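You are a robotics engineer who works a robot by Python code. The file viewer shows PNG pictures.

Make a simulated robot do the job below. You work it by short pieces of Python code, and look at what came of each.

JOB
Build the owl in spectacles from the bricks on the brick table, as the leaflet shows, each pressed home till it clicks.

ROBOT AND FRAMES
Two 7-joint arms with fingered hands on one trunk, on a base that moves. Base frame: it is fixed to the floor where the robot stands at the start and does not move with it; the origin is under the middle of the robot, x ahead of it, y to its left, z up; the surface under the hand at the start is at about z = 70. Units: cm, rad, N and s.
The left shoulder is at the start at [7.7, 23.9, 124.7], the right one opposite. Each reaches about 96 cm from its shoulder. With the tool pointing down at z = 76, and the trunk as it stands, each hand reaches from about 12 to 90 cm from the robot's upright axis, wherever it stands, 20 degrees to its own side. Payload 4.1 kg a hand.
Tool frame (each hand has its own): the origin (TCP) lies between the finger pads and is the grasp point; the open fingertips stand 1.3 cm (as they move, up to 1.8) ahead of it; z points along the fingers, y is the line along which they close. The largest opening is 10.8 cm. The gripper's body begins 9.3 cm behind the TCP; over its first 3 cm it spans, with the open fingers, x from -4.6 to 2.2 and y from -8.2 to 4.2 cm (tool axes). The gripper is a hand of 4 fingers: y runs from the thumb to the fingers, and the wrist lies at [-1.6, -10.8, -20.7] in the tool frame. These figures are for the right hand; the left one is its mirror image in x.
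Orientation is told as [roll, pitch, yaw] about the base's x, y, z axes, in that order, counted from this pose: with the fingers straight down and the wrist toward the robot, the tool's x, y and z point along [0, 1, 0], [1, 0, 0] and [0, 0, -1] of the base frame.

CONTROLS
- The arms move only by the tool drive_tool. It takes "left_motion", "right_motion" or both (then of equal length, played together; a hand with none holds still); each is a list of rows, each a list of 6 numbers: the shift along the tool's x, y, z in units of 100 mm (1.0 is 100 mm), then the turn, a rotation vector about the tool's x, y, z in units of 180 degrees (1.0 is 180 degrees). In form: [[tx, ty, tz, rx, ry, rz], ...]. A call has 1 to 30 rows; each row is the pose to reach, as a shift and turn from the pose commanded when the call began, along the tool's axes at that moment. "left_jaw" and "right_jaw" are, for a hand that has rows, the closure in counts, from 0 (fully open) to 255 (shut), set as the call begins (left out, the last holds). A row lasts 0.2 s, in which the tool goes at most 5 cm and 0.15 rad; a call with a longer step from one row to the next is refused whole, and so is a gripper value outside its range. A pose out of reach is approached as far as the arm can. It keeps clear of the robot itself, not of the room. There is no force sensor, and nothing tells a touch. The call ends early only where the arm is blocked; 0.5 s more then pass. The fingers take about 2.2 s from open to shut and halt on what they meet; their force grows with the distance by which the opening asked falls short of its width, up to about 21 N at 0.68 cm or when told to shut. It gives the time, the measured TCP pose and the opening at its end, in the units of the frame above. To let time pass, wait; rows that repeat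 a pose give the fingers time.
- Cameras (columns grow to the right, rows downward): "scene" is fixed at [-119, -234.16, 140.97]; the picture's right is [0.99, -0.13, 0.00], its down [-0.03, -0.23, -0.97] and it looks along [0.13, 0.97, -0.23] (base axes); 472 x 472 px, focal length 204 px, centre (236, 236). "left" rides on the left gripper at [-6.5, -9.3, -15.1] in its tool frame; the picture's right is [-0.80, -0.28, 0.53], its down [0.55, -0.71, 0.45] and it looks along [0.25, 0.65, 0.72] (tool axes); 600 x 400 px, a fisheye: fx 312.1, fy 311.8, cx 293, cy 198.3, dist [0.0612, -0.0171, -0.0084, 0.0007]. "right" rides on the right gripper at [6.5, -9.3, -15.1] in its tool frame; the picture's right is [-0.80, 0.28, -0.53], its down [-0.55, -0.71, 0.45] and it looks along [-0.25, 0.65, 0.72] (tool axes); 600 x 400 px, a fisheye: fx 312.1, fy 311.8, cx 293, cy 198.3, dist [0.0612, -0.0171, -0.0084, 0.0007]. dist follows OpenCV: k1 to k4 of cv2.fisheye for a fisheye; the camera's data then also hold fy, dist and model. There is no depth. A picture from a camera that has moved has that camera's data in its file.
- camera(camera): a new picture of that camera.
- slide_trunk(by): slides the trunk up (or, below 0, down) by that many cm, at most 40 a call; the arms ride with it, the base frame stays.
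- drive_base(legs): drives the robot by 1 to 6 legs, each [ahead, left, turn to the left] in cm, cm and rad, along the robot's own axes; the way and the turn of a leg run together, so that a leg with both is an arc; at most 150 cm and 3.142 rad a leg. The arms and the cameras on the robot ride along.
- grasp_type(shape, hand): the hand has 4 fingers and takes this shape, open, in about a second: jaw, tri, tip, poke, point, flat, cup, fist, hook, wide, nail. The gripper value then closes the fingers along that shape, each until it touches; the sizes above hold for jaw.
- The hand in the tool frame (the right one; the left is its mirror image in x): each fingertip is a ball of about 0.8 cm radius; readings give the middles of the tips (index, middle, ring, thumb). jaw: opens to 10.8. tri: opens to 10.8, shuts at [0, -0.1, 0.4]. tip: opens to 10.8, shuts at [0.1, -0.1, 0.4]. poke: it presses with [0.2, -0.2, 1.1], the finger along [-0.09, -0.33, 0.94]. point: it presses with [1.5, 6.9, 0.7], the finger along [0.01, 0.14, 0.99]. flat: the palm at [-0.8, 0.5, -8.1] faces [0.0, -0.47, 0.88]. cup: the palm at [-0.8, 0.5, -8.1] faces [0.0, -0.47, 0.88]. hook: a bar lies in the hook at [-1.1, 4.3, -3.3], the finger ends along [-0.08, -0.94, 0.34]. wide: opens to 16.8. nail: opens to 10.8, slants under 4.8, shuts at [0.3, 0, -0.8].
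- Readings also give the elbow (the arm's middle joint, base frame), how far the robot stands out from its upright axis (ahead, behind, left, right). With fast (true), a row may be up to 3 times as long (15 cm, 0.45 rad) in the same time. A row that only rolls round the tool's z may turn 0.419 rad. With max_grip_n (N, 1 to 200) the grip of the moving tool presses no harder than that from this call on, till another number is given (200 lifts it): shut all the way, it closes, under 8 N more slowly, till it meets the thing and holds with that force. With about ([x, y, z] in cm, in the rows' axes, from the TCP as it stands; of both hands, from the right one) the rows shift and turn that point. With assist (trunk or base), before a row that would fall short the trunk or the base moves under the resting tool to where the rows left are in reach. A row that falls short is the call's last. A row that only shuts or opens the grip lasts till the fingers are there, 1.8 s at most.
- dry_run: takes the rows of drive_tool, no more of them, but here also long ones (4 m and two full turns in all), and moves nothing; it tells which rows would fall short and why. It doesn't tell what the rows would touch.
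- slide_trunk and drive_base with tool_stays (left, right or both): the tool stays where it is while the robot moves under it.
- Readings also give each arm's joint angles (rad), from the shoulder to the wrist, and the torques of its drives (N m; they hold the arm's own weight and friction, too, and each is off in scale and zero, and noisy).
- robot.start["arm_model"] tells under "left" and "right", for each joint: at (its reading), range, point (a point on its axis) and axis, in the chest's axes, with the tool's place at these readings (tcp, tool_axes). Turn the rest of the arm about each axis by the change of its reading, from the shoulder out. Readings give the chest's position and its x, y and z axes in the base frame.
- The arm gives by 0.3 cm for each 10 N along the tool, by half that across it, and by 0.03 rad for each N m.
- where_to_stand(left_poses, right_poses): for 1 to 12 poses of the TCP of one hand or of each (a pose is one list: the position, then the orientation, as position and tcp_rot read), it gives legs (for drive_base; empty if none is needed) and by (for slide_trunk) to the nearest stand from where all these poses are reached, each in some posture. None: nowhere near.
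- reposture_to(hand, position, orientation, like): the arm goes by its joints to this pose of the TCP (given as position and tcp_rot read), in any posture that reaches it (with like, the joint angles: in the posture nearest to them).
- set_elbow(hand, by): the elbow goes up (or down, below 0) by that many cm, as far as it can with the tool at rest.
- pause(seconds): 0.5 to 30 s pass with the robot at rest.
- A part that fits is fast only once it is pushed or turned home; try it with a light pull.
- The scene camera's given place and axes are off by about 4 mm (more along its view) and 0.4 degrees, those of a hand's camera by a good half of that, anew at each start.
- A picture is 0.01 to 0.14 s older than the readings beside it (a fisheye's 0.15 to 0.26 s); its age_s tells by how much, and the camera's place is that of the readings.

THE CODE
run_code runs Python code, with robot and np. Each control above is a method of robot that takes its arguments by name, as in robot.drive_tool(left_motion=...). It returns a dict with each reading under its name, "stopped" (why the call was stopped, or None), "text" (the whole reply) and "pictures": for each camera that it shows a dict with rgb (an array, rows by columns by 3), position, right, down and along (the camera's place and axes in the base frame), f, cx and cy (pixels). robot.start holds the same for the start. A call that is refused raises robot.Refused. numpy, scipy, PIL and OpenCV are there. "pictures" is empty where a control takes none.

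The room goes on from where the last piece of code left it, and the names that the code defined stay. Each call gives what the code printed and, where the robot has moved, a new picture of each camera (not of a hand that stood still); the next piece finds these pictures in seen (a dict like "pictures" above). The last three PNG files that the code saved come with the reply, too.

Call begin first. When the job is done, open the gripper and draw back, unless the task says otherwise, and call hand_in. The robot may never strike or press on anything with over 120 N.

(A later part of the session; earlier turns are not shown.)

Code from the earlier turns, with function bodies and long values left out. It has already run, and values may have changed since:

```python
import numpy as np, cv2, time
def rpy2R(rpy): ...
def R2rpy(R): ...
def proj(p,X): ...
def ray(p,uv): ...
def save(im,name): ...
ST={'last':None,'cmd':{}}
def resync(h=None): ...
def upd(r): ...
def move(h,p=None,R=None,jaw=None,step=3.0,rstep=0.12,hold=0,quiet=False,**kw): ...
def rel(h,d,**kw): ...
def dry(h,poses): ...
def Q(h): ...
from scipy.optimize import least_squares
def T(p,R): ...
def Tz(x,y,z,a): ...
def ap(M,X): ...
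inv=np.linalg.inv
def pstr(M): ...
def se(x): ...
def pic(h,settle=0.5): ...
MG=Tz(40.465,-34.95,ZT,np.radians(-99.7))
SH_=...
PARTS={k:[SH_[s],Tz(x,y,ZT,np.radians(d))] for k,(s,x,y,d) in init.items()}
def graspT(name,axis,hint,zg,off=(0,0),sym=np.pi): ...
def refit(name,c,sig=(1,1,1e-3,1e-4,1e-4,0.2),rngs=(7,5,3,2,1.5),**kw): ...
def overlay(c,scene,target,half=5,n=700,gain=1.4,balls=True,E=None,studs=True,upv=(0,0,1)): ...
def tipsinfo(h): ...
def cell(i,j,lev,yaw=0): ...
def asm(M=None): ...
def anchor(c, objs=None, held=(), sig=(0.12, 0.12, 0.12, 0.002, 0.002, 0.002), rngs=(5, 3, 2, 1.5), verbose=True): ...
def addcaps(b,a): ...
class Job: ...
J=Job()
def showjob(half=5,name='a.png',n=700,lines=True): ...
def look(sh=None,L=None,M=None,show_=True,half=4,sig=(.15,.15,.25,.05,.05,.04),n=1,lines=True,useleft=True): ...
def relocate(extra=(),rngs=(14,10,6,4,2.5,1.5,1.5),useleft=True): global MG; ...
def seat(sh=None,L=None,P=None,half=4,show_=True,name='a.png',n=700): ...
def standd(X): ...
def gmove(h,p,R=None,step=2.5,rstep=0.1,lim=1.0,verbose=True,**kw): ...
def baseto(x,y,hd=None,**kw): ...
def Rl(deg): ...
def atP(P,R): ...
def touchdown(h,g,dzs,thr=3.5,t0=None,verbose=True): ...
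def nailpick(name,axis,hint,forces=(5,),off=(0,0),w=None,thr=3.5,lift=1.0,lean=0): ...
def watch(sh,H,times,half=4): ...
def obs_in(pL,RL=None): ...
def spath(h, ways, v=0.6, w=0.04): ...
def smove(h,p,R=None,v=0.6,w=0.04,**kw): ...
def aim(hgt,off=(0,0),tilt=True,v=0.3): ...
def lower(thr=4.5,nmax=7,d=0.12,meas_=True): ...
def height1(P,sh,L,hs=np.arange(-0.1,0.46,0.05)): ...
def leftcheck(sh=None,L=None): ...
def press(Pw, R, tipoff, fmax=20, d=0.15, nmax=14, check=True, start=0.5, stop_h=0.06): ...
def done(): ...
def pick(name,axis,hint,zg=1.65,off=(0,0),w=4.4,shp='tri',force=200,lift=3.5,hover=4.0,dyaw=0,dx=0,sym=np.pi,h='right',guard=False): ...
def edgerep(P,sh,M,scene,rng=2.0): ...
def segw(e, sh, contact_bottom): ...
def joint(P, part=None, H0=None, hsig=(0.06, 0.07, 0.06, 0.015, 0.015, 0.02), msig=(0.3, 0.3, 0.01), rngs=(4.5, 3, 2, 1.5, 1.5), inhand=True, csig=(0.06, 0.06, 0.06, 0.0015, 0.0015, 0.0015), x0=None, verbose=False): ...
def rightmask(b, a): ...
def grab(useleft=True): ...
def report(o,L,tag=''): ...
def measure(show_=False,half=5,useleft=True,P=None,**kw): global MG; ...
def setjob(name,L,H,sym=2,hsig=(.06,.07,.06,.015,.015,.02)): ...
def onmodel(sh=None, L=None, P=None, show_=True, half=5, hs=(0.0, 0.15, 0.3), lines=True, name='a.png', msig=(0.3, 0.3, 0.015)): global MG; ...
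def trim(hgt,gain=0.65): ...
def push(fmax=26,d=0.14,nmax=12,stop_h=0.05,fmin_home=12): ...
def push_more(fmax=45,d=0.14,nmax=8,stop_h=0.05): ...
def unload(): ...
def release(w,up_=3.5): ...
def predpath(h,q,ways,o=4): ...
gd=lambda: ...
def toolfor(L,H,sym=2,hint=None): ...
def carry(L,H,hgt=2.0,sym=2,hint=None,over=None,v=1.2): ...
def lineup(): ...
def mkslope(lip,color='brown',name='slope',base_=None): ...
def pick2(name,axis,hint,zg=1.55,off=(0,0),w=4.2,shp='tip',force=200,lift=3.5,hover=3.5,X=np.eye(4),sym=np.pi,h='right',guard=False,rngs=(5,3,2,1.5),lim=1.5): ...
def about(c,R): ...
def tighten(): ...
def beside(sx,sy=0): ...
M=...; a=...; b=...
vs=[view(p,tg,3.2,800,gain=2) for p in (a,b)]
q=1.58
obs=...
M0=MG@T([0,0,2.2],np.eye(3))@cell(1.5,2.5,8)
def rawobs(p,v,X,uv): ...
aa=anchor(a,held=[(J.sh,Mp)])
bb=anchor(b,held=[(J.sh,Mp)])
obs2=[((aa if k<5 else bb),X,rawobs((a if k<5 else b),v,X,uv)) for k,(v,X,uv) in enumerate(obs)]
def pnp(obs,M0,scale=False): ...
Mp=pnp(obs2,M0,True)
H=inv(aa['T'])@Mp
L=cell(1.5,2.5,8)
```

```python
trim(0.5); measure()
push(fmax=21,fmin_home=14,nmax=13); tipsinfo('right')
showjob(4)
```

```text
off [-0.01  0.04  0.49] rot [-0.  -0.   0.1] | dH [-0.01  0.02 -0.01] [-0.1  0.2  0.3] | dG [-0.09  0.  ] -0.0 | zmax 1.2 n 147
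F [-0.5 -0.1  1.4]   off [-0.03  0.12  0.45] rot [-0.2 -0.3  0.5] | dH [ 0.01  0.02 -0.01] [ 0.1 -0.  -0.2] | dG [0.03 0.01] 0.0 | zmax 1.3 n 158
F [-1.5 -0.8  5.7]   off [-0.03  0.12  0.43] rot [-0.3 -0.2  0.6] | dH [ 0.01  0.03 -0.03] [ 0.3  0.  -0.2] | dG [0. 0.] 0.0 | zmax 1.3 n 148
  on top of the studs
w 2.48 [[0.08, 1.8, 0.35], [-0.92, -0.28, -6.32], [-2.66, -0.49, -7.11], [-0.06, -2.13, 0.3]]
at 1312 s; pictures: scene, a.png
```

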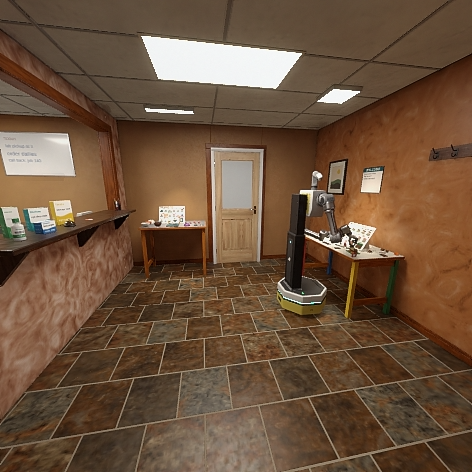

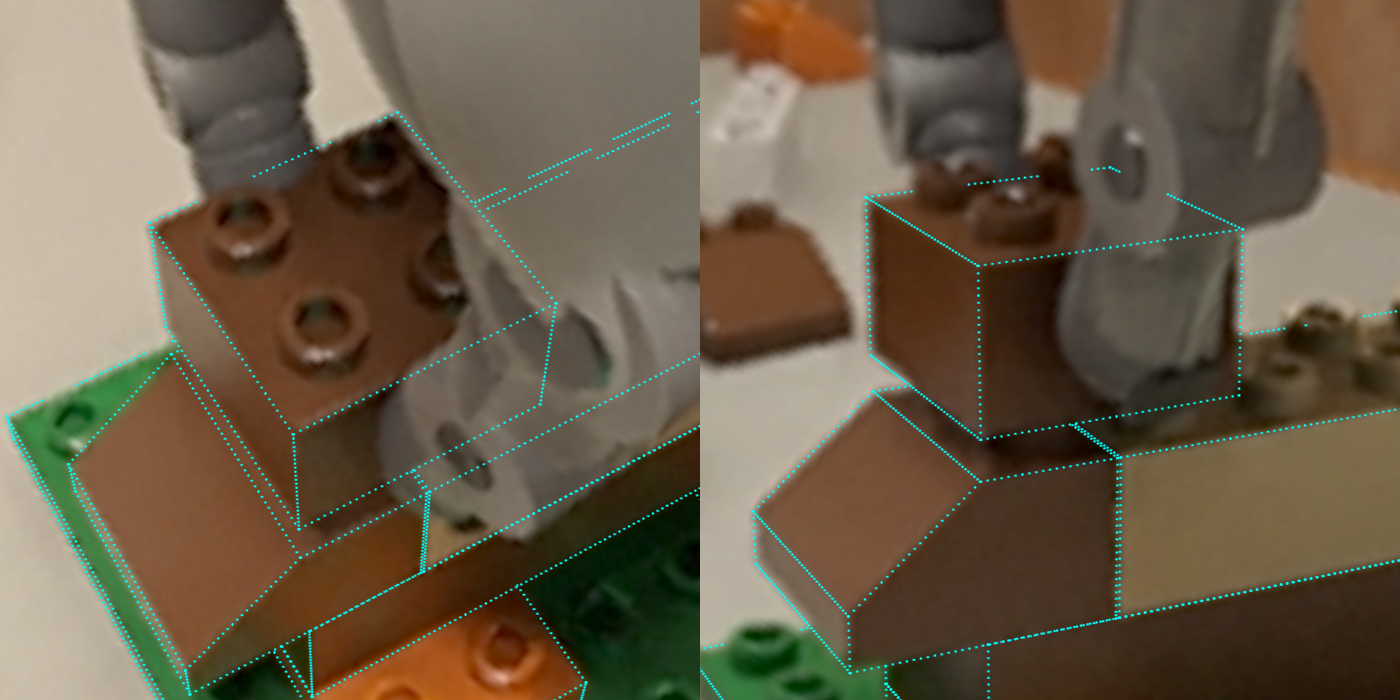

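```python
rel('right',[0,0,0.3],quiet=True,tol=2.5); measure()
aim(0.52,off=(0,-0.02)); measure()
if np.abs(J.err[:2]-[0,-0.03]).max()>0.07: aim(0.5,off=(0.3*J.err[0],0.3*J.err[1]-0.02)); measure()
push(fmax=21,fmin_home=14,nmax=13); tipsinfo('right')
showjob(4)
```

```text
off [-0.05  0.1   0.51] rot [-0.1 -0.2  0.6] | dH [ 0.02  0.02 -0.02] [ 0.   0.1 -0.2] | dG [ 0.05 -0.07] 0.0 | zmax 1.3 n 158
   off [ 0.04 -0.01  0.54] rot [-0.1 -0.2  0. ] | dH [ 0.02  0.03 -0.01] [-0.1 -0.  -0.2] | dG [-0.04  0.03] -0.1 | zmax 0.9 n 150
F [-0.  -0.1  2. ]   off [-0.01 -0.04  0.37] rot [-0.2 -0.1 -0.5] | dH [ 0.02  0.04 -0.03] [ 0.1  0.1 -0.1] | dG [-0.02 -0.03] 0.4 | zmax 1.2 n 159
F [-1.4 -0.5  5.4]   off [-0.02 -0.03  0.33] rot [-0.2 -0.1 -0.6] | dH [ 0.01  0.04 -0.03] [ 0.   0.1 -0.1] | dG [0.04 0.  ] 0.1 | zmax 1.3 n 154
F [-1.3 -0.7  5.6]   off [-0.01 -0.03  0.32] rot [-0.2 -0.  -0.6] | dH [ 0.02  0.04 -0.04] [ 0.1  0.2 -0.1] | dG [ 0.   -0.02] -0.0 | zmax 1.6 n 152
F [-2.7 -0.9  9.1]   off [-0.02 -0.02  0.31] rot [-0.2 -0.2 -0.4] | dH [ 0.01  0.04 -0.11] [ 0.2 -0.  -0.3] | dG [-0.01 -0.01] 0.0 | zmax 1.3 n 157
F [-3.7 -1.3 11.9]   off [-0.02 -0.02  0.3 ] rot [-0.  -0.5 -0.2] | dH [-0.01 -0.   -0.01] [-0.2 -0.3 -0.2] | dG [-0.02  0.01] -0.0 | zmax 0.9 n 143
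F [-3.9 -0.4 13. ]   off [ 0.   -0.01  0.19] rot [ 0.2  0.2 -0.2] | dH [ 0.02  0.01 -0.01] [-0.1  0.6  0.1] | dG [0.06 0.01] -0.0 | zmax 1.4 n 153
F [-4.3 -0.  13.4]   off [-0.02 -0.02  0.01] rot [ 0.2 -0.1 -0.1] | dH [ 0.01 -0.03 -0.04] [-0.1 -0.2 -0. ] | dG [-0.04  0.02] 0.0 | zmax 1.5 n 139
F [-4.9 -1.2 15.4]   off [-0.02 -0.02  0.02] rot [ 0.3 -0.3 -0.1] | dH [-0.02 -0.01 -0.03] [-0.  -0.1 -0.1] | dG [0.01 0.01] 0.0 | zmax 1.7 n 147
w 2.57 [[0.04, 1.65, 0.4], [-0.92, -0.28, -6.32], [-2.66, -0.49, -7.11], [-0.03, -2.07, 0.19]]
at 1335 s; pictures: scene, right, a.png
```

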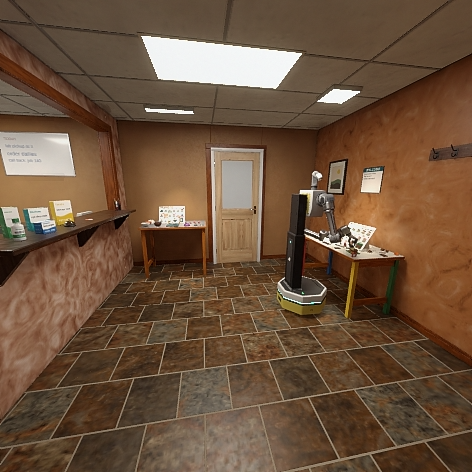

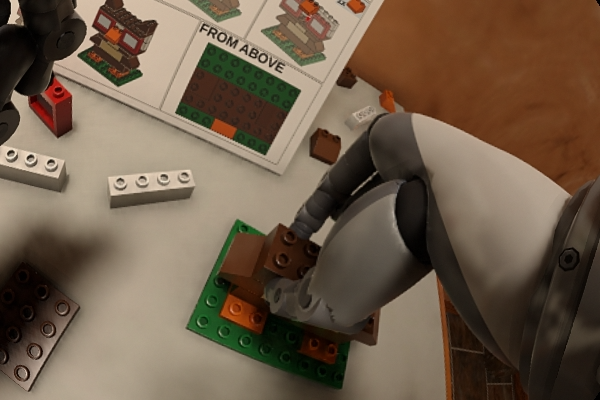

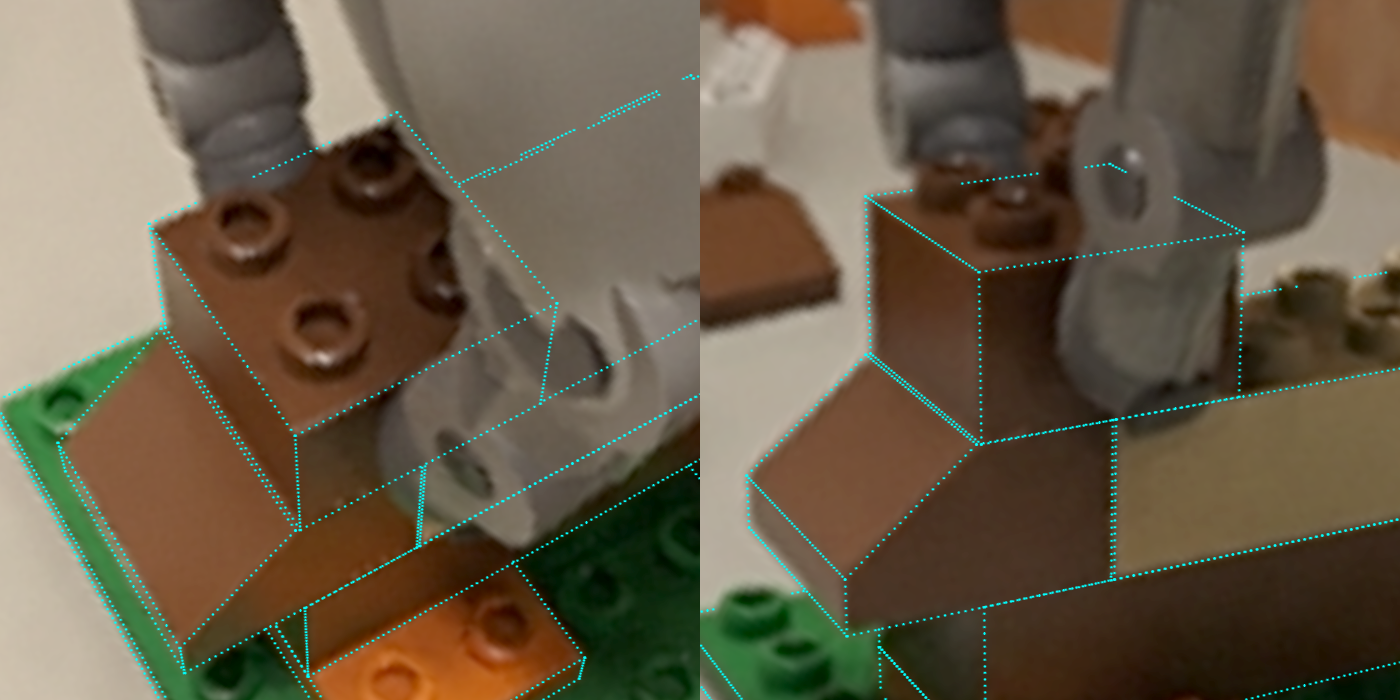

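```python
push_more(fmax=18,nmax=2,stop_h=-1)
release(4.4)
onmodel(half=5)
g=graspT('t22','y',0.96,1.55); print(pstr(g),R2rpy(g[:3,:3]))
predpath('right',Q('right'),[([38,-25,83],0.3),([40,-5,81],0.9),(g[:3,3]+[0,0,3.5],g[:3,:3]),(g[:3,3],g[:3,:3])],o=2.6)
```

```text
F [-5.7 -1.8 17.4]   off [-0.02 -0.02  0.02] rot [ 0.2 -0.2 -0.1] | dH [-0.02  0.   -0.03] [0.2 0.  0.1] | dG [-0.01 -0.01] -0.1 | zmax 1.1 n 140
F [-5.7 -0.6 17.4]   off [-0.01 -0.   -0.02] rot [-0.2 -0.1  0. ] | dH [ 0.02  0.01 -0.14] [ 0.3  0.1 -0.1] | dG [-0.  0.] 0.0 | zmax 1.1 n 124
unloaded [-0.4 -0.4  0.8]
  seat off [-0.   -0.    0.02] rot [ 0.3 -0.7 -0. ] | dH [-0.   -0.   -0.28] [ 0.3 -0.7 -0. ] | dG [ 0.02 -0.04] -0.0 | zmax 0.6 n 236
   corner heights [-0.    0.01  0.04  0.05] [1019, 1019, 1021]
[44.814 6.387 71.550 | 180.0 0.0 145.50] [0.        0.        0.9686101]
[ 38 -25  83] [ 0.23  0.41 -0.94  2.09 -0.03 -1.4   0.82] 0.0 [14.2 17.7 42.9 86.9]
[40 -5 81] [ 0.56  0.17 -1.14  1.7   0.29 -1.14  0.49] 0.0 [12.  15.  40.3 89.3]
[44.8  6.4 75. ] [ 0.74 -0.14 -1.18  1.05  0.4  -0.82  0.39] 0.0 [ 4.8 12.5 35.2 90.3]
[44.8  6.4 71.5] [ 0.73 -0.19 -1.2   0.91  0.4  -0.71  0.36] 0.0 [ 3.4 13.3 35.2 86.8]
at 1346 s; pictures: scene, right, a.png
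```

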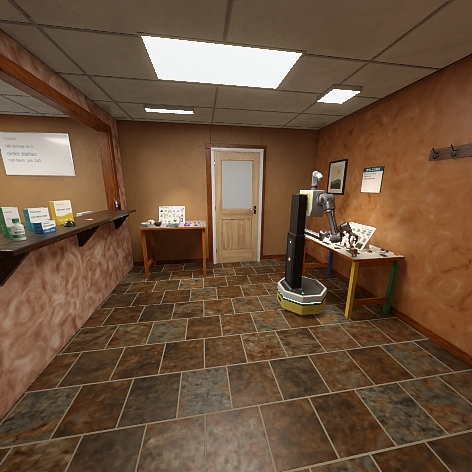

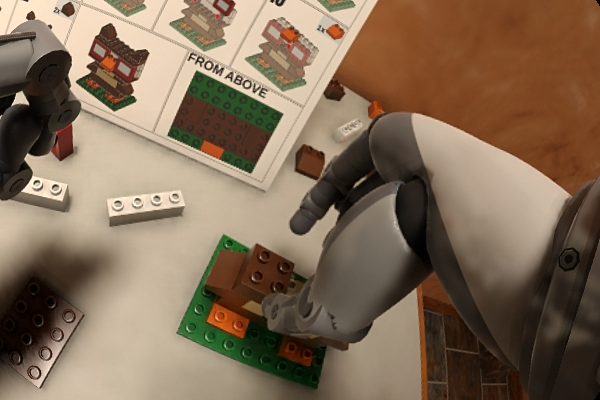

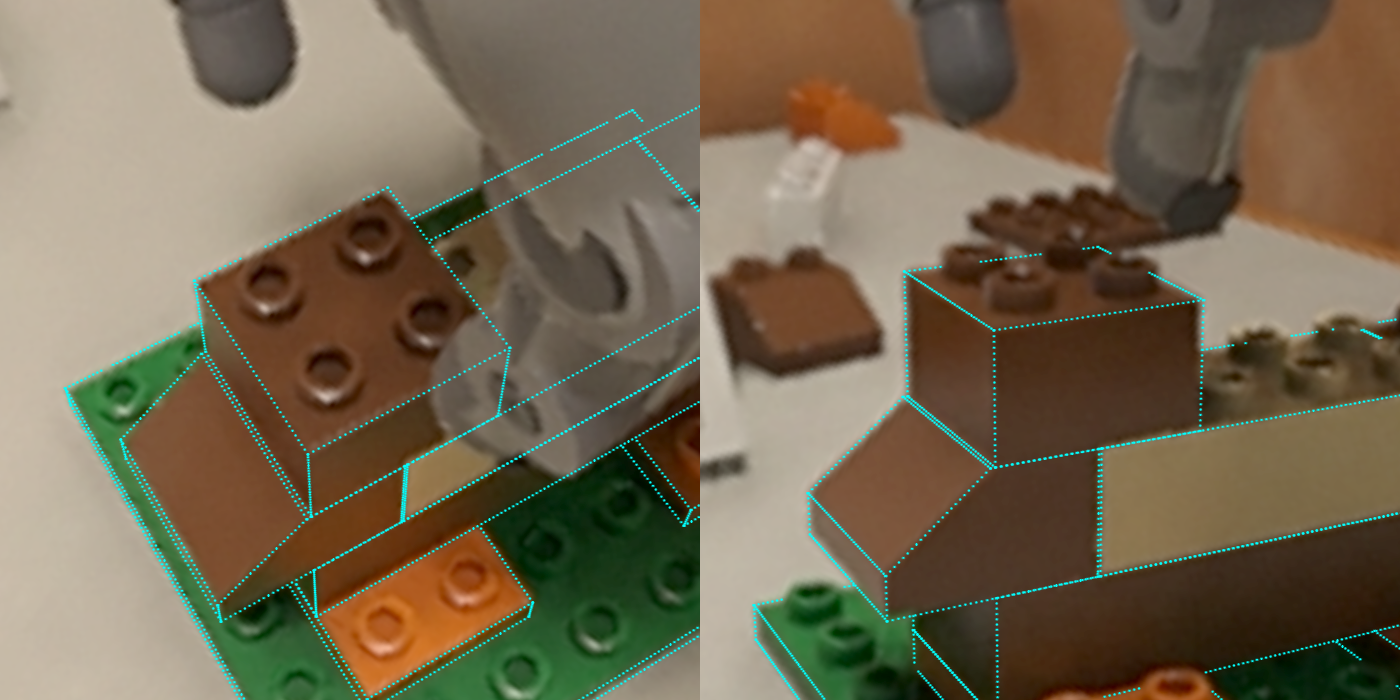

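```python
done()
def parkleft(): 
    move('left',[32,2,89],[0,-0.5,-0.2],quiet=True); move('left',[25,27,90],[0,-0.3,0.0],quiet=True); print('left',Q('left'))
parkleft()
smove('right',ST['cmd']['right'][0]+[0,0,2.5],v=1)
move('right',[38,-25,83],[0,0,0.3],quiet=True)
move('right',[40,-5,81],[0,0,0.9],quiet=True); print(Q('right'))
print(dry('right',[(g[:3,3]+[0,0,3.5],g[:3,:3]),(g[:3,3],g[:3,:3])]))
```

```text
left [-0.838  1.189 -0.101  2.213 -0.442 -0.387  1.487]
[ 0.571  0.162 -1.14   1.698  0.291 -1.15   0.497]
every row is in reach
right fingertips at the last pose, as now bent (base frame): [[46.6, 9.0, 71.1], [45.4, 5.7, 76.6], [46.7, 4.5, 77.5], [43.3, 4.0, 71.2]]
at 1355 s; pictures: scene, right, left
```

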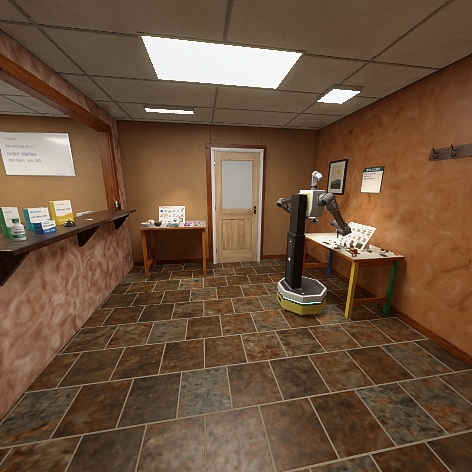

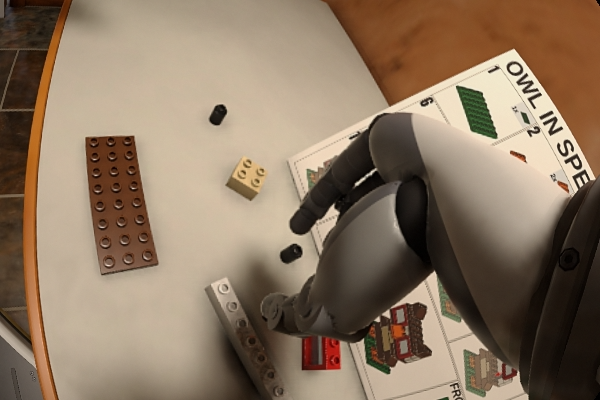

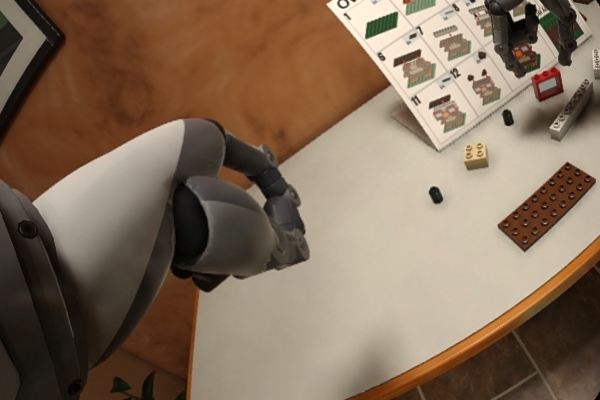

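```python
H=pick2('t22','y',0.96,force=15,guard=True); print(pstr(H),Q('right'))
a=pic('right'); save(np.hstack([overlay(ST['hoverpic'],[tuple(PARTS['t22'])],PARTS['t22'][1][:3,3],5,600),overlay(a,[(SH_['t22'],a['T']@H)],a['T'][:3,3],5,600)]),'b.png')
smove('right',[41,0,81],v=1.0)
smove('right',[39,-22,82],rpy2R([0,0,0.3]),v=1.3)
L=cell(3.5,2.5,8)
carry(Tz(0.5,0,0,0)@L,H,hgt=2.6,sym=4,over=3.2)
obs_in([38.5,-19.5,82])
setjob('t22',L,H,sym=4,hsig=(0.1,0.1,0.08,0.03,0.04,0.04))
measure(True,5); tipsinfo('right')
```

```text
right [45.13  6.66 74.99] [ 0.827 -0.096 -1.325  1.073  0.464 -0.771  0.534] [ 4.8 12.6 35.2 89.7]
fit [44.948 6.729 70.000 | 0.0 -0.0 -35.51] n 141 med 0.14 sd [0.007 0.007 0.001 0.    0.    0.005]
right [44.84  6.46 71.37] [ 0.834 -0.129 -1.424  0.941  0.457 -0.653  0.611] [ 3.4 13.6 35.3 85.7]
grasp err [ 0.05 -0.1   0.04]
w 2.8 [[0.04, 2.24, 0.4], [-0.92, -0.18, -6.27], [-2.73, -0.52, -7.06], [-0.12, -1.96, 0.32]]
[-0.098 0.140 1.509 | 180.0 -0.2 179.98] [ 1.016 -0.045 -1.634  1.098  0.531 -0.653  0.887]
right [ 40.13 -35.17  79.36] [ 0.59   0.808 -1.438  2.058  0.024 -1.384  1.733]
left [ 38.63 -19.46  81.96] [-0.08   0.311 -0.846  1.6   -1.799 -0.564  2.021] [-4.37, 13.82, 91.98] [15.5 20.  45.  76.2]
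   off [0.3  0.09 2.67] rot [-0.2  0.1  1.9] | dH [ 0.13  0.05 -0.01] [ 0.2 -0.  -2. ] | dG [0.01 0.08] -0.0 | zmax 1.2 n 179
w 2.85 [[0.24, 2.06, 0.4], [-0.92, -0.18, -6.27], [-2.73, -0.52, -7.06], [-0.14, -2.06, 0.29]]
at 1388 s; pictures: scene, right, left, b.png, a.png
```

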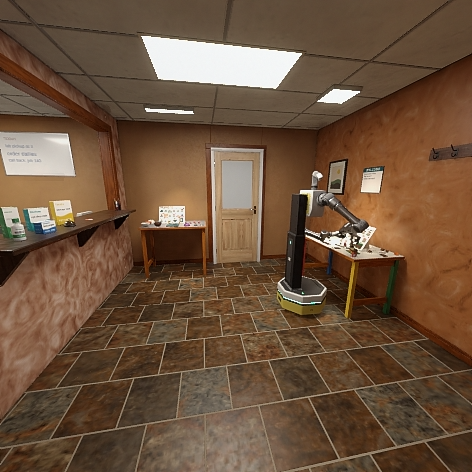

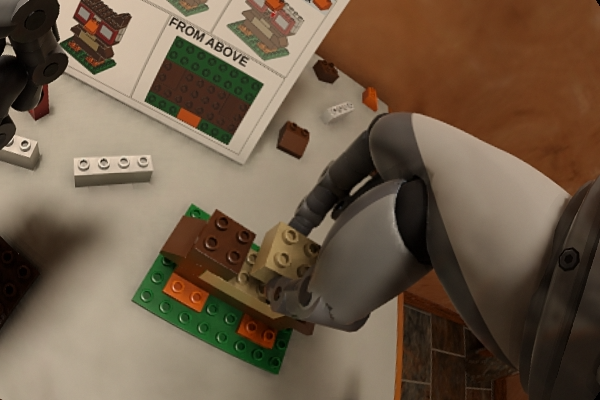

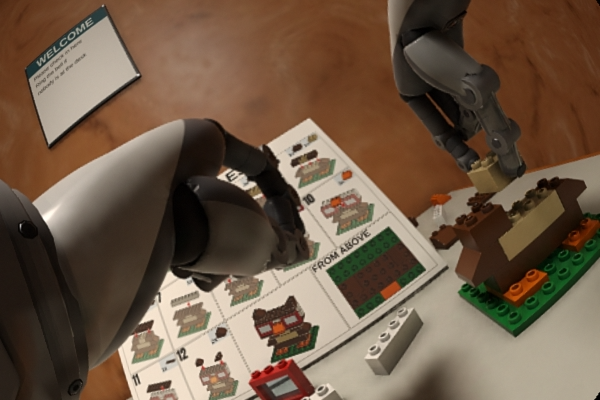

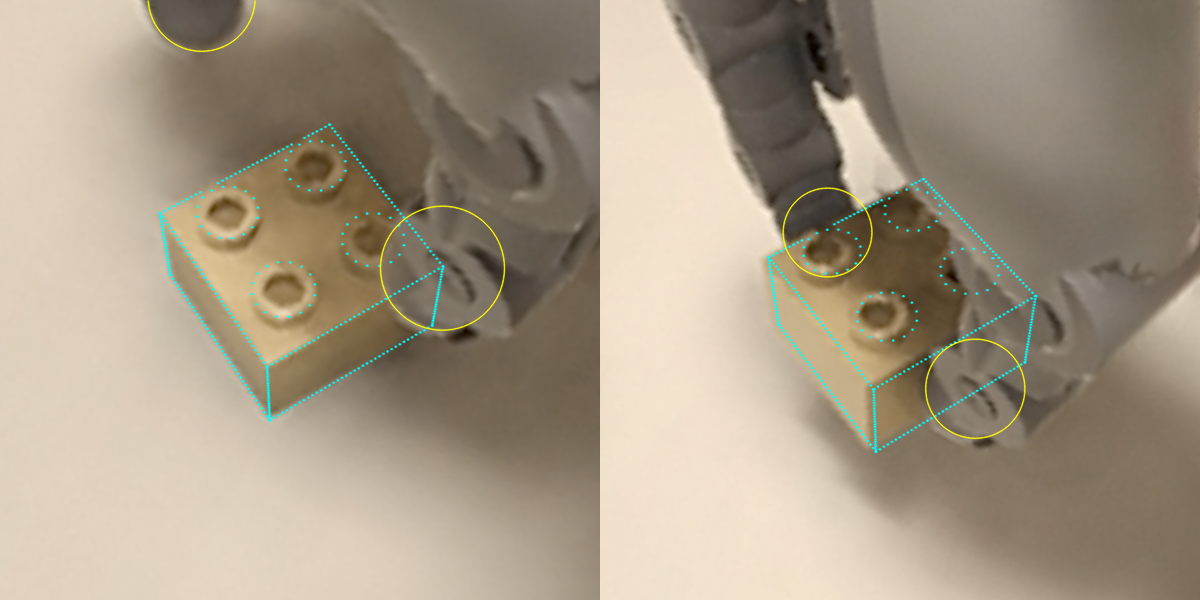

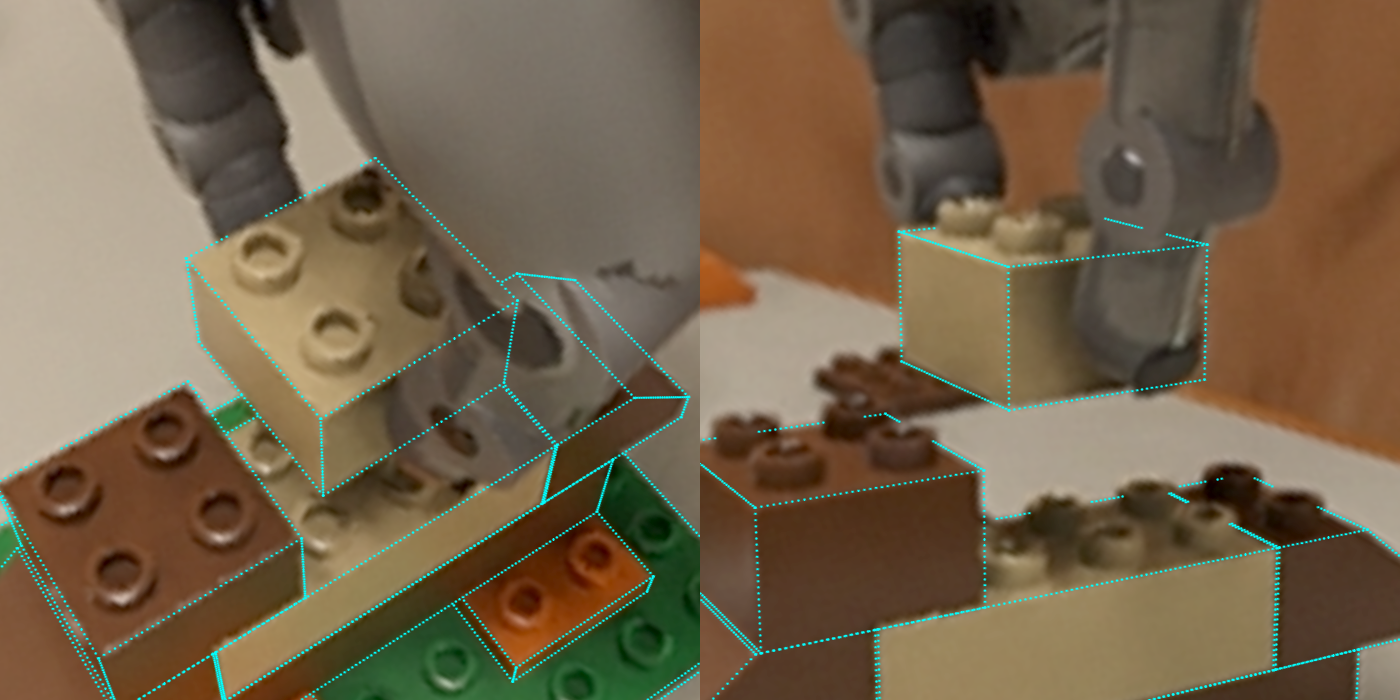

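```python
def pushin(fmax=20,fmin_home=14,tries=3,bias=(0,0)):
    for k in range(tries):
        push(fmax=fmax,fmin_home=fmin_home,nmax=14)
        if J.err[2]>0.385 and J.F[2]<fmax:
            e=J.err[:2].copy(); rel('right',[0,0,0.2+J.F[2]*0.03],quiet=True,tol=2.5); measure()
            aim(0.52,off=np.array(bias)-0.15*e); measure()
            if np.abs(J.err[:2]-bias).max()>0.07: aim(0.5,off=np.array(bias)+0.3*(J.err[:2]-bias)); measure()
        else: break
aim(2.3,off=(0.4,0)); measure(); tighten()
beside(1)
pushin(bias=(0.03,0)); tipsinfo('right')
showjob(4)
```

```text
off [ 0.3  -0.06  2.27] rot [-0.4 -0.1 -0.2] | dH [ 0.14  0.04 -0.03] [ 0.2  0.  -1.8] | dG [-0.05 -0.03] 0.0 | zmax 2.1 n 179
   off [0.38 0.05 1.6 ] rot [ 0.1  0.2 -0.1] | dH [0.01 0.   0.01] [ 0.1  0.2 -0.1] | dG [0.   0.03] 0.0 | zmax 1.0 n 177
   off [0.16 0.1  0.72] rot [-0.1  0.7 -0.7] | dH [-0.04  0.01  0.  ] [0.1 0.8 0.9] | dG [ 0.03 -0.02] -0.0 | zmax 1.1 n 108
   off [ 0.05 -0.04  0.62] rot [-0.1 -0.1 -0.2] | dH [-0.03  0.03  0.01] [0.1 0.7 0.9] | dG [-0.07  0.01] 0.1 | zmax 0.6 n 85
F [-0.1  0.1  0. ]   off [ 0.07 -0.08  0.44] rot [-0.1 -0.4  0.4] | dH [-0.01  0.    0.01] [0.  0.3 0.3] | dG [0.02 0.01] -0.0 | zmax 0.7 n 111
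F [-0.4  0.4  1.8]   off [-0.03  0.    0.36] rot [-0.   0.2  0.5] | dH [-0.02  0.01  0.  ] [0.  1.  0.6] | dG [-0.05 -0.09] -0.3 | zmax 0.9 n 97
F [-0.9 -0.6  4.3]   off [-0.07  0.    0.32] rot [-0.  -0.3  0.8] | dH [-0.02  0.01  0.  ] [0.  0.5 0.3] | dG [-0.02  0.06] -0.1 | zmax 1.0 n 90
F [-1.6 -0.2  5.9]   off [-0.06  0.01  0.31] rot [-0.   0.1  0.7] | dH [-0.03  0.01 -0.01] [0.  0.9 0.5] | dG [-0.  0.] 0.0 | zmax 1.0 n 86
F [-2.8 -0.4 10.5]   off [-0.08 -0.01  0.24] rot [-0.3 -0.9  1.2] | dH [-0.02 -0.06 -0.03] [ 0.4 -0.1 -0. ] | dG [ 0.06 -0.1 ] 0.0 | zmax 0.9 n 79
F [-2.8 -0.6 10.4]   off [-0.07 -0.02  0.18] rot [-0.6 -0.7  0.9] | dH [-0.01 -0.04 -0.01] [0.3 0.1 0.3] | dG [-0.02  0.02] -0.0 | zmax 0.6 n 83
F [-1.  -0.4  8.7]   off [-0.   -0.03 -0.01] rot [-0.4 -0.2 -0. ] | dH [ 0.    0.04 -0.01] [-0.1  0.6  0.7] | dG [-0.01  0.01] 0.0 | zmax 0.6 n 78
F [-3.5 -0.9 11.9]   off [-0.   -0.01 -0.03] rot [-0.2  0.1 -0.1] | dH [-0.02 -0.01 -0.01] [-0.3  0.3  0.2] | dG [0. 0.] 0.0 | zmax 0.6 n 76
F [-2.8 -1.3 15.5]   off [ 0.01 -0.01 -0.02] rot [-0.2  0.  -0.1] | dH [-0.01  0.   -0.06] [ 0.2 -0.1 -0. ] | dG [ 0.03 -0.04] -0.0 | zmax 0.9 n 78
w 2.92 [[0.16, 2.06, 0.36], [-0.92, -0.18, -6.27], [-2.73, -0.52, -7.06], [-0.07, -2.08, 0.29]]
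at 1416 s; pictures: scene, right, a.png
```

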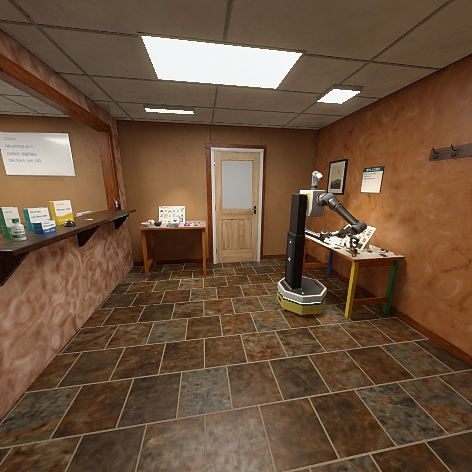

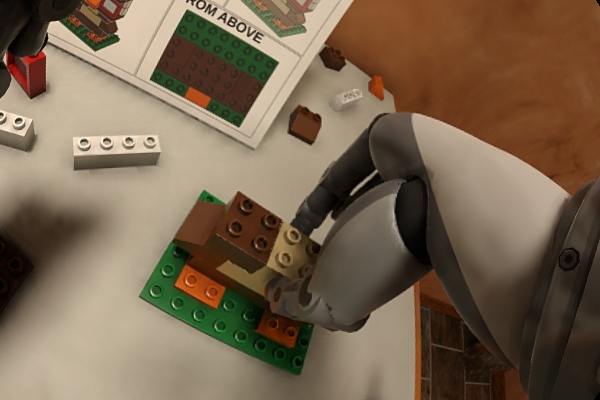

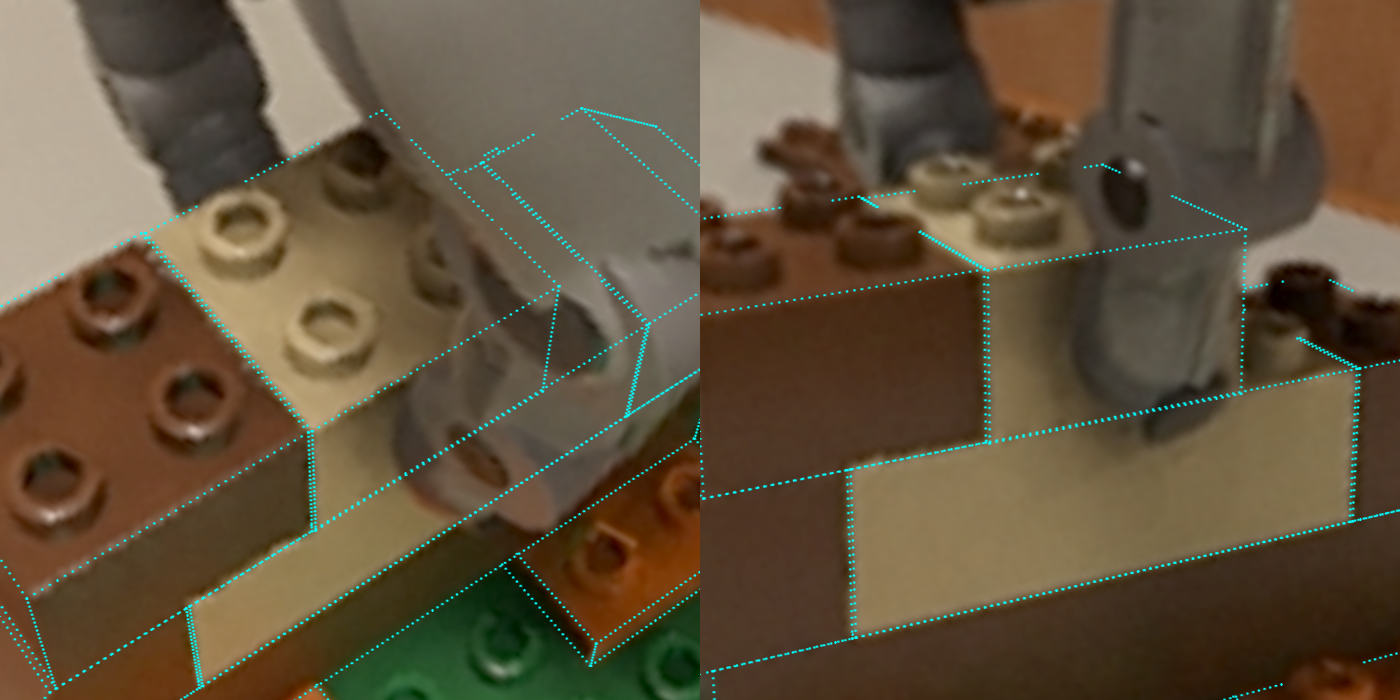

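```python
push_more(fmax=17,nmax=1,stop_h=-1)
release(4.4)
onmodel(half=5); done()
parkleft()
smove('right',ST['cmd']['right'][0]+[0,0,3],v=1)
move('right',[39,-48,84],[0,0,0.4],quiet=True); print(Q('right'),ST['last']['right_elbow'])
baseto(5,-18)
g=graspT('bB','x',0.56,1.55); print(pstr(g),R2rpy(g[:3,:3]))
predpath('right',Q('right'),[([68,-46,80],0.56),(g[:3,3]+[0,0,3.5],g[:3,:3]),(g[:3,3],g[:3,:3])],o=2.6)
print(dry('right',[(g[:3,3]+[0,0,3.5],g[:3,:3]),(g[:3,3],g[:3,:3])]))
```

```text
F [-2.9 -1.6 17.5]   off [-0.01 -0.01 -0.03] rot [-0.2  0.   0. ] | dH [ 0.01 -0.01 -0.05] [ 0.1 -0.  -0.2] | dG [-0.01  0.03] 0.0 | zmax 1.7 n 70
unloaded [-1.  -0.2  1.2]
  seat off [-0.    0.   -0.01] rot [ 0.1 -0.3  0. ] | dH [-0.    0.   -0.01] [ 0.1 -0.3  0. ] | dG [-0.07 -0.07] 0.4 | zmax 0.5 n 157
   corner heights [-0.02 -0.02 -0.   -0.  ] [1127, 1125, 1116]
left [-0.84   1.169 -0.091  2.218 -0.407 -0.386  1.435]
[ 0.609  1.302 -1.457  2.143  0.091 -0.67   1.328] [12.46, -77.94, 120.63]
None [4.47, -18.23, 0.008] [39.44, 28.55, 90.21] [53.39, -46.4, 84.11]
[78.776 -38.386 71.550 | 180.0 0.0 121.90] [0.         0.         0.55681963]
[ 68 -46  80] [ 0.93  1.06 -1.67  1.63  0.46 -0.31  1.03] 0.0 [11.8 19.3 13.4 93.2]
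[ 78.8 -38.4  75. ] [ 1.1   0.66 -1.91  1.12  0.8  -0.13  0.95] 0.0 [ 4.4 13.8  2.5 88.4]
[ 78.8 -38.4  71.5] [ 1.06  0.58 -1.95  0.98  0.84 -0.06  0.93] 0.0 [ 5.3 13.3  2.5 85. ]
every row is in reach
right fingertips at the last pose, as now bent (base frame): [[81.4, -36.7, 71.1], [79.1, -39.4, 76.6], [79.6, -41.0, 77.5], [76.4, -40.2, 71.2]]
at 1437 s; pictures: scene, right, left, a.png
```

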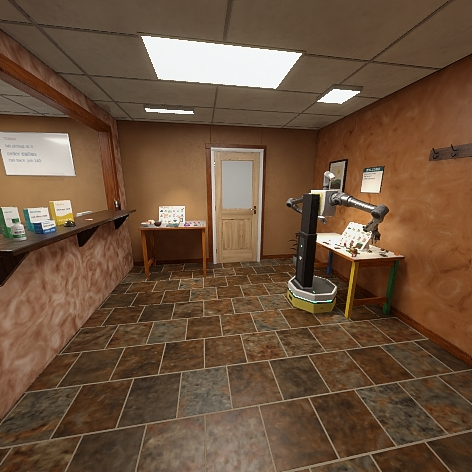

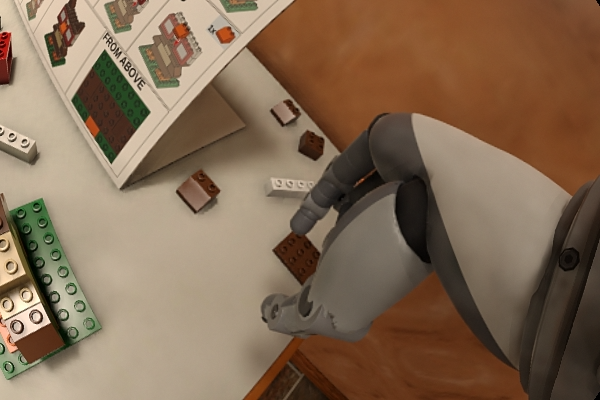

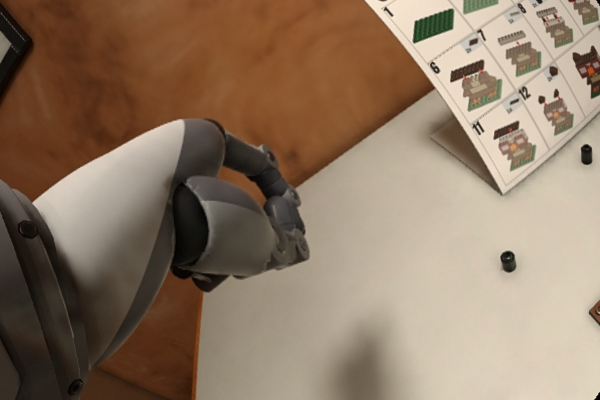

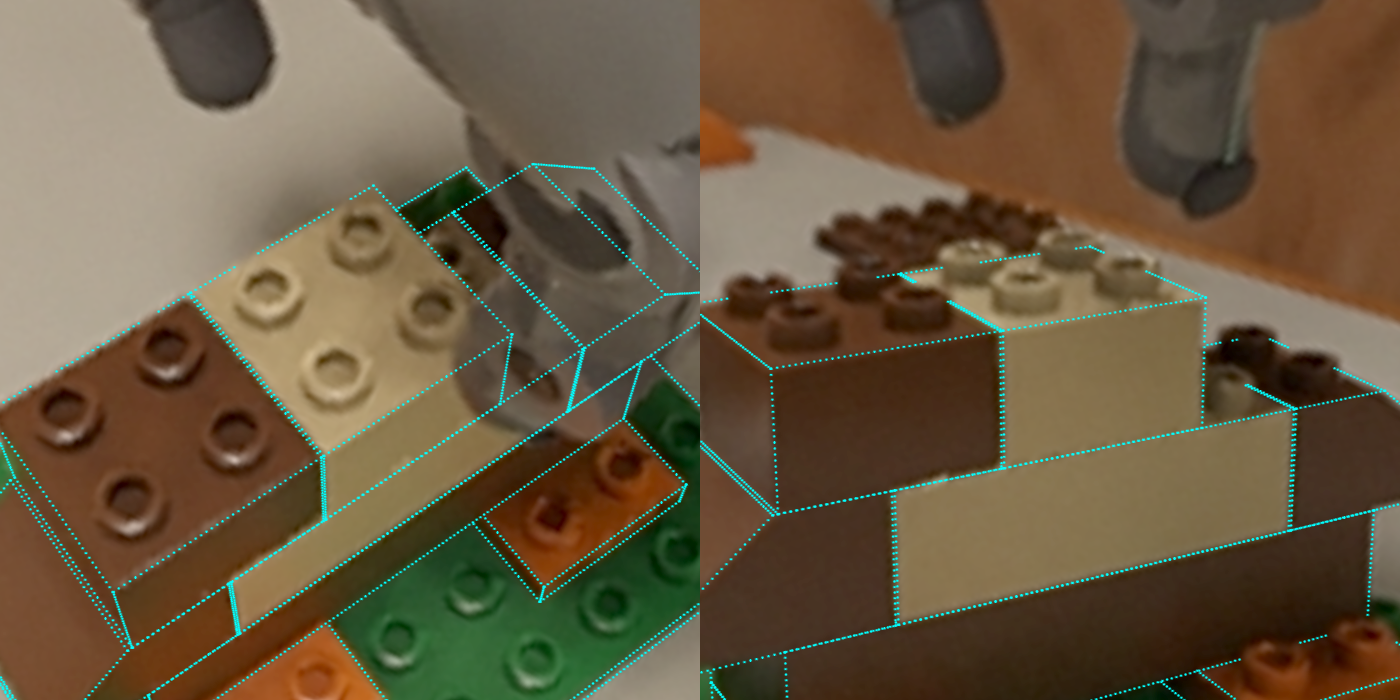

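```python
gmove('right',[68,-46,80],[0,0,0.56],lim=2)
r=robot.set_elbow(hand='right',by=-9); upd(r); resync('right'); print(Q('right'),ST['last']['right_elbow'])
a=pic('right')
for n in ['bB','s4','beak','wB','pB','s3']: refit(n,a,rngs=(5,3,2,1.5))
save(overlay(a,[tuple(PARTS[n]) for n in ['bB','s4','beak','wB','pB','s3']],[74,-42,70],14,1000),'a.png')
predpath('right',Q('right'),[(g[:3,3]+[0,0,3.5],g[:3,:3]),(g[:3,3],g[:3,:3])],o=2.6)
```

```text
right [ 68.14 -46.07  79.85] [ 0.925  1.066 -1.656  1.642  0.478 -0.321  1.012] [11.8 19.4 13.4 93.4]
[ 0.571  0.956 -1.037  1.684  0.775 -0.642  0.401] [31.84, -69.79, 111.12]
fit [78.822 -38.636 70.000 | -0.0 -0.0 33.28] n 151 med 0.09 sd [0.013 0.009 0.001 0.    0.    0.007]
fit [79.115 -32.342 70.000 | 0.0 -0.0 178.28] n 172 med 0.18 sd [0.013 0.011 0.001 0.    0.    0.01 ]
fit [80.675 -48.728 70.000 | 0.0 0.0 179.09] n 0 med -1.00 sd [1.    1.    0.001 0.    0.    0.2  ]
fit [70.002 -42.014 70.000 | -0.0 0.0 -32.04] n 214 med 0.18 sd [0.012 0.008 0.001 0.    0.    0.003]
fit [65.142 -49.380 70.000 | 0.0 -0.0 91.40] n 208 med 0.17 sd [0.006 0.006 0.001 0.    0.    0.003]
fit [59.335 -36.635 70.000 | 0.0 0.0 -174.45] n 192 med 0.22 sd [0.005 0.008 0.001 0.    0.    0.005]
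[ 78.8 -38.4  75. ] [ 0.79  0.61 -1.13  1.14  0.95 -0.56  0.2 ] 0.0 [ 3.9 13.8  2.5 91. ]
[ 78.8 -38.4  71.5] [ 0.79  0.54 -1.16  1.01  1.01 -0.48  0.12] 0.0 [ 3.8 13.3  2.5 87.7]
at 1444 s; pictures: scene, right, a.png
```

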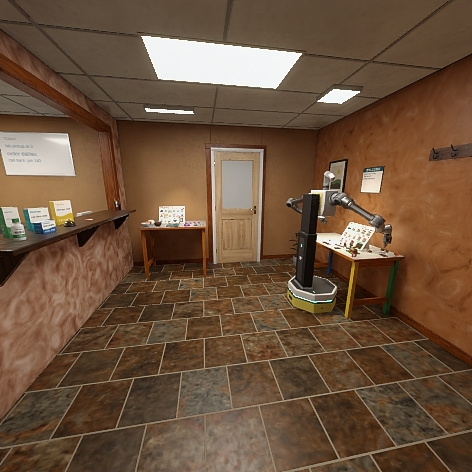

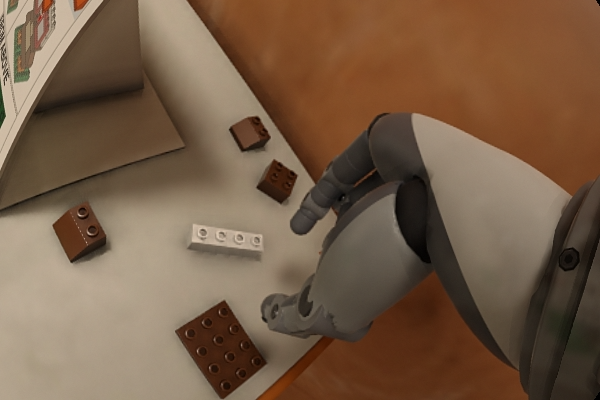

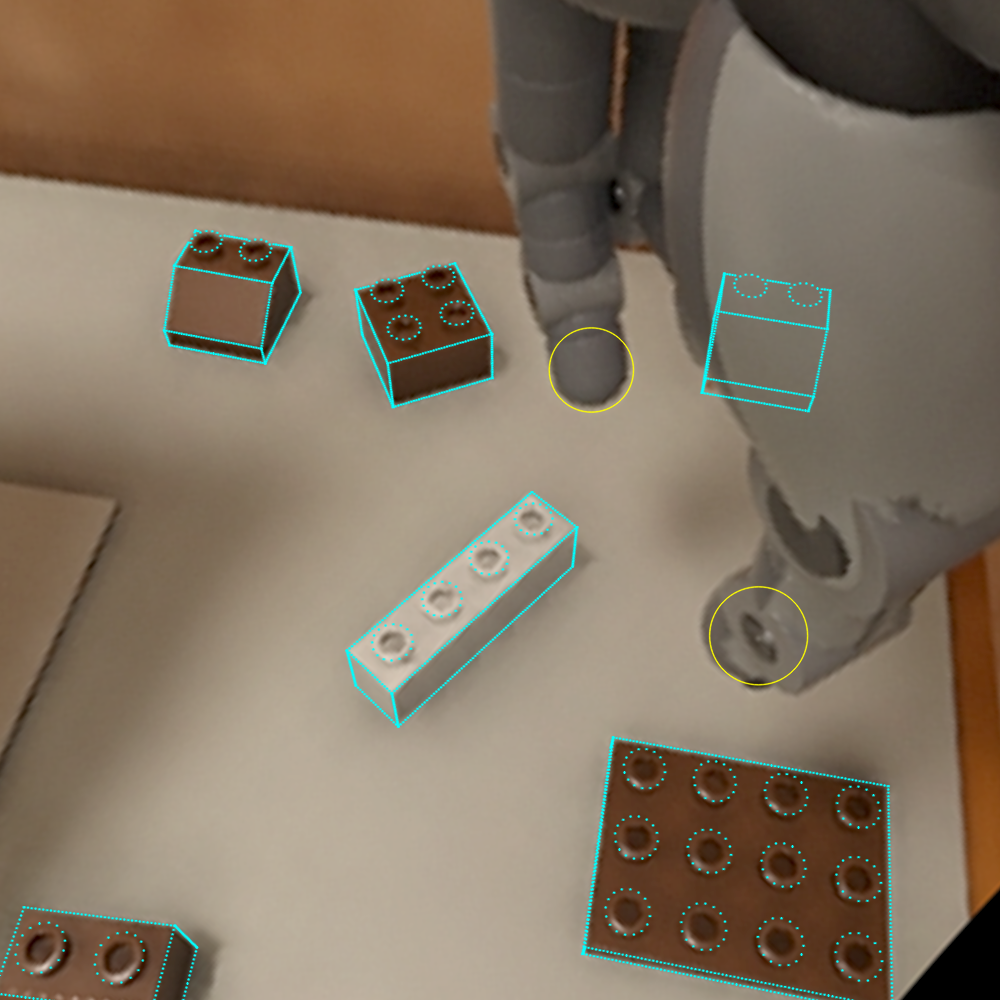

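```python
H=pick2('bB','x',0.56,force=15,guard=True); print(pstr(H),Q('right'))
a=pic('right'); save(np.hstack([overlay(ST['hoverpic'],[tuple(PARTS['bB'])],PARTS['bB'][1][:3,3],5,600),overlay(a,[(SH_['b22'],a['T']@H)],a['T'][:3,3],5,600)]),'b.png')
gmove('right',[72,-44,79],lim=1.5)
smove('right',[57,-46,83],rpy2R([0,0,0.3]),v=1.2); print(Q('right'))
baseto(-10,-19.5); tipsinfo('right')
```

```text
right [ 78.69 -38.63  75.25] [ 0.791  0.621 -1.131  1.168  0.96  -0.565  0.187] [ 4.1 14.   2.7 91.4]
fit [78.956 -38.687 70.000 | -0.0 -0.0 33.52] n 139 med 0.10 sd [0.008 0.006 0.001 0.    0.    0.006]
right [ 78.84 -38.55  71.39] [ 0.792  0.55  -1.155  1.014  1.063 -0.483  0.054] [ 4.2 13.8  2.4 87.9]
grasp err [ 0.09 -0.12  0.14]
w 2.67 [[-0.05, 2.08, 0.39], [-0.93, -0.26, -6.31], [-2.84, -0.41, -6.98], [-0.11, -2.06, 0.31]]
[-0.158 0.010 1.414 | 179.7 -0.1 90.05] [ 0.789  0.614 -1.126  1.152  0.986 -0.555  0.148]
right [ 71.63 -43.76  79.14] [ 0.635  0.862 -1.045  1.559  0.838 -0.637  0.312] [10.4 17.9 10.  94.8]
[ 0.218  1.012 -0.834  2.1    0.326 -0.929  0.845]
None [-9.78, -19.13, 0.005] [24.89, 27.39, 90.19] [42.21, -47.08, 82.89]
w 2.74 [[0.08, 2.09, 0.41], [-0.93, -0.26, -6.31], [-2.82, -0.41, -7.06], [-0.11, -2.06, 0.31]]
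at 1467 s; pictures: scene, right, left, b.png
```

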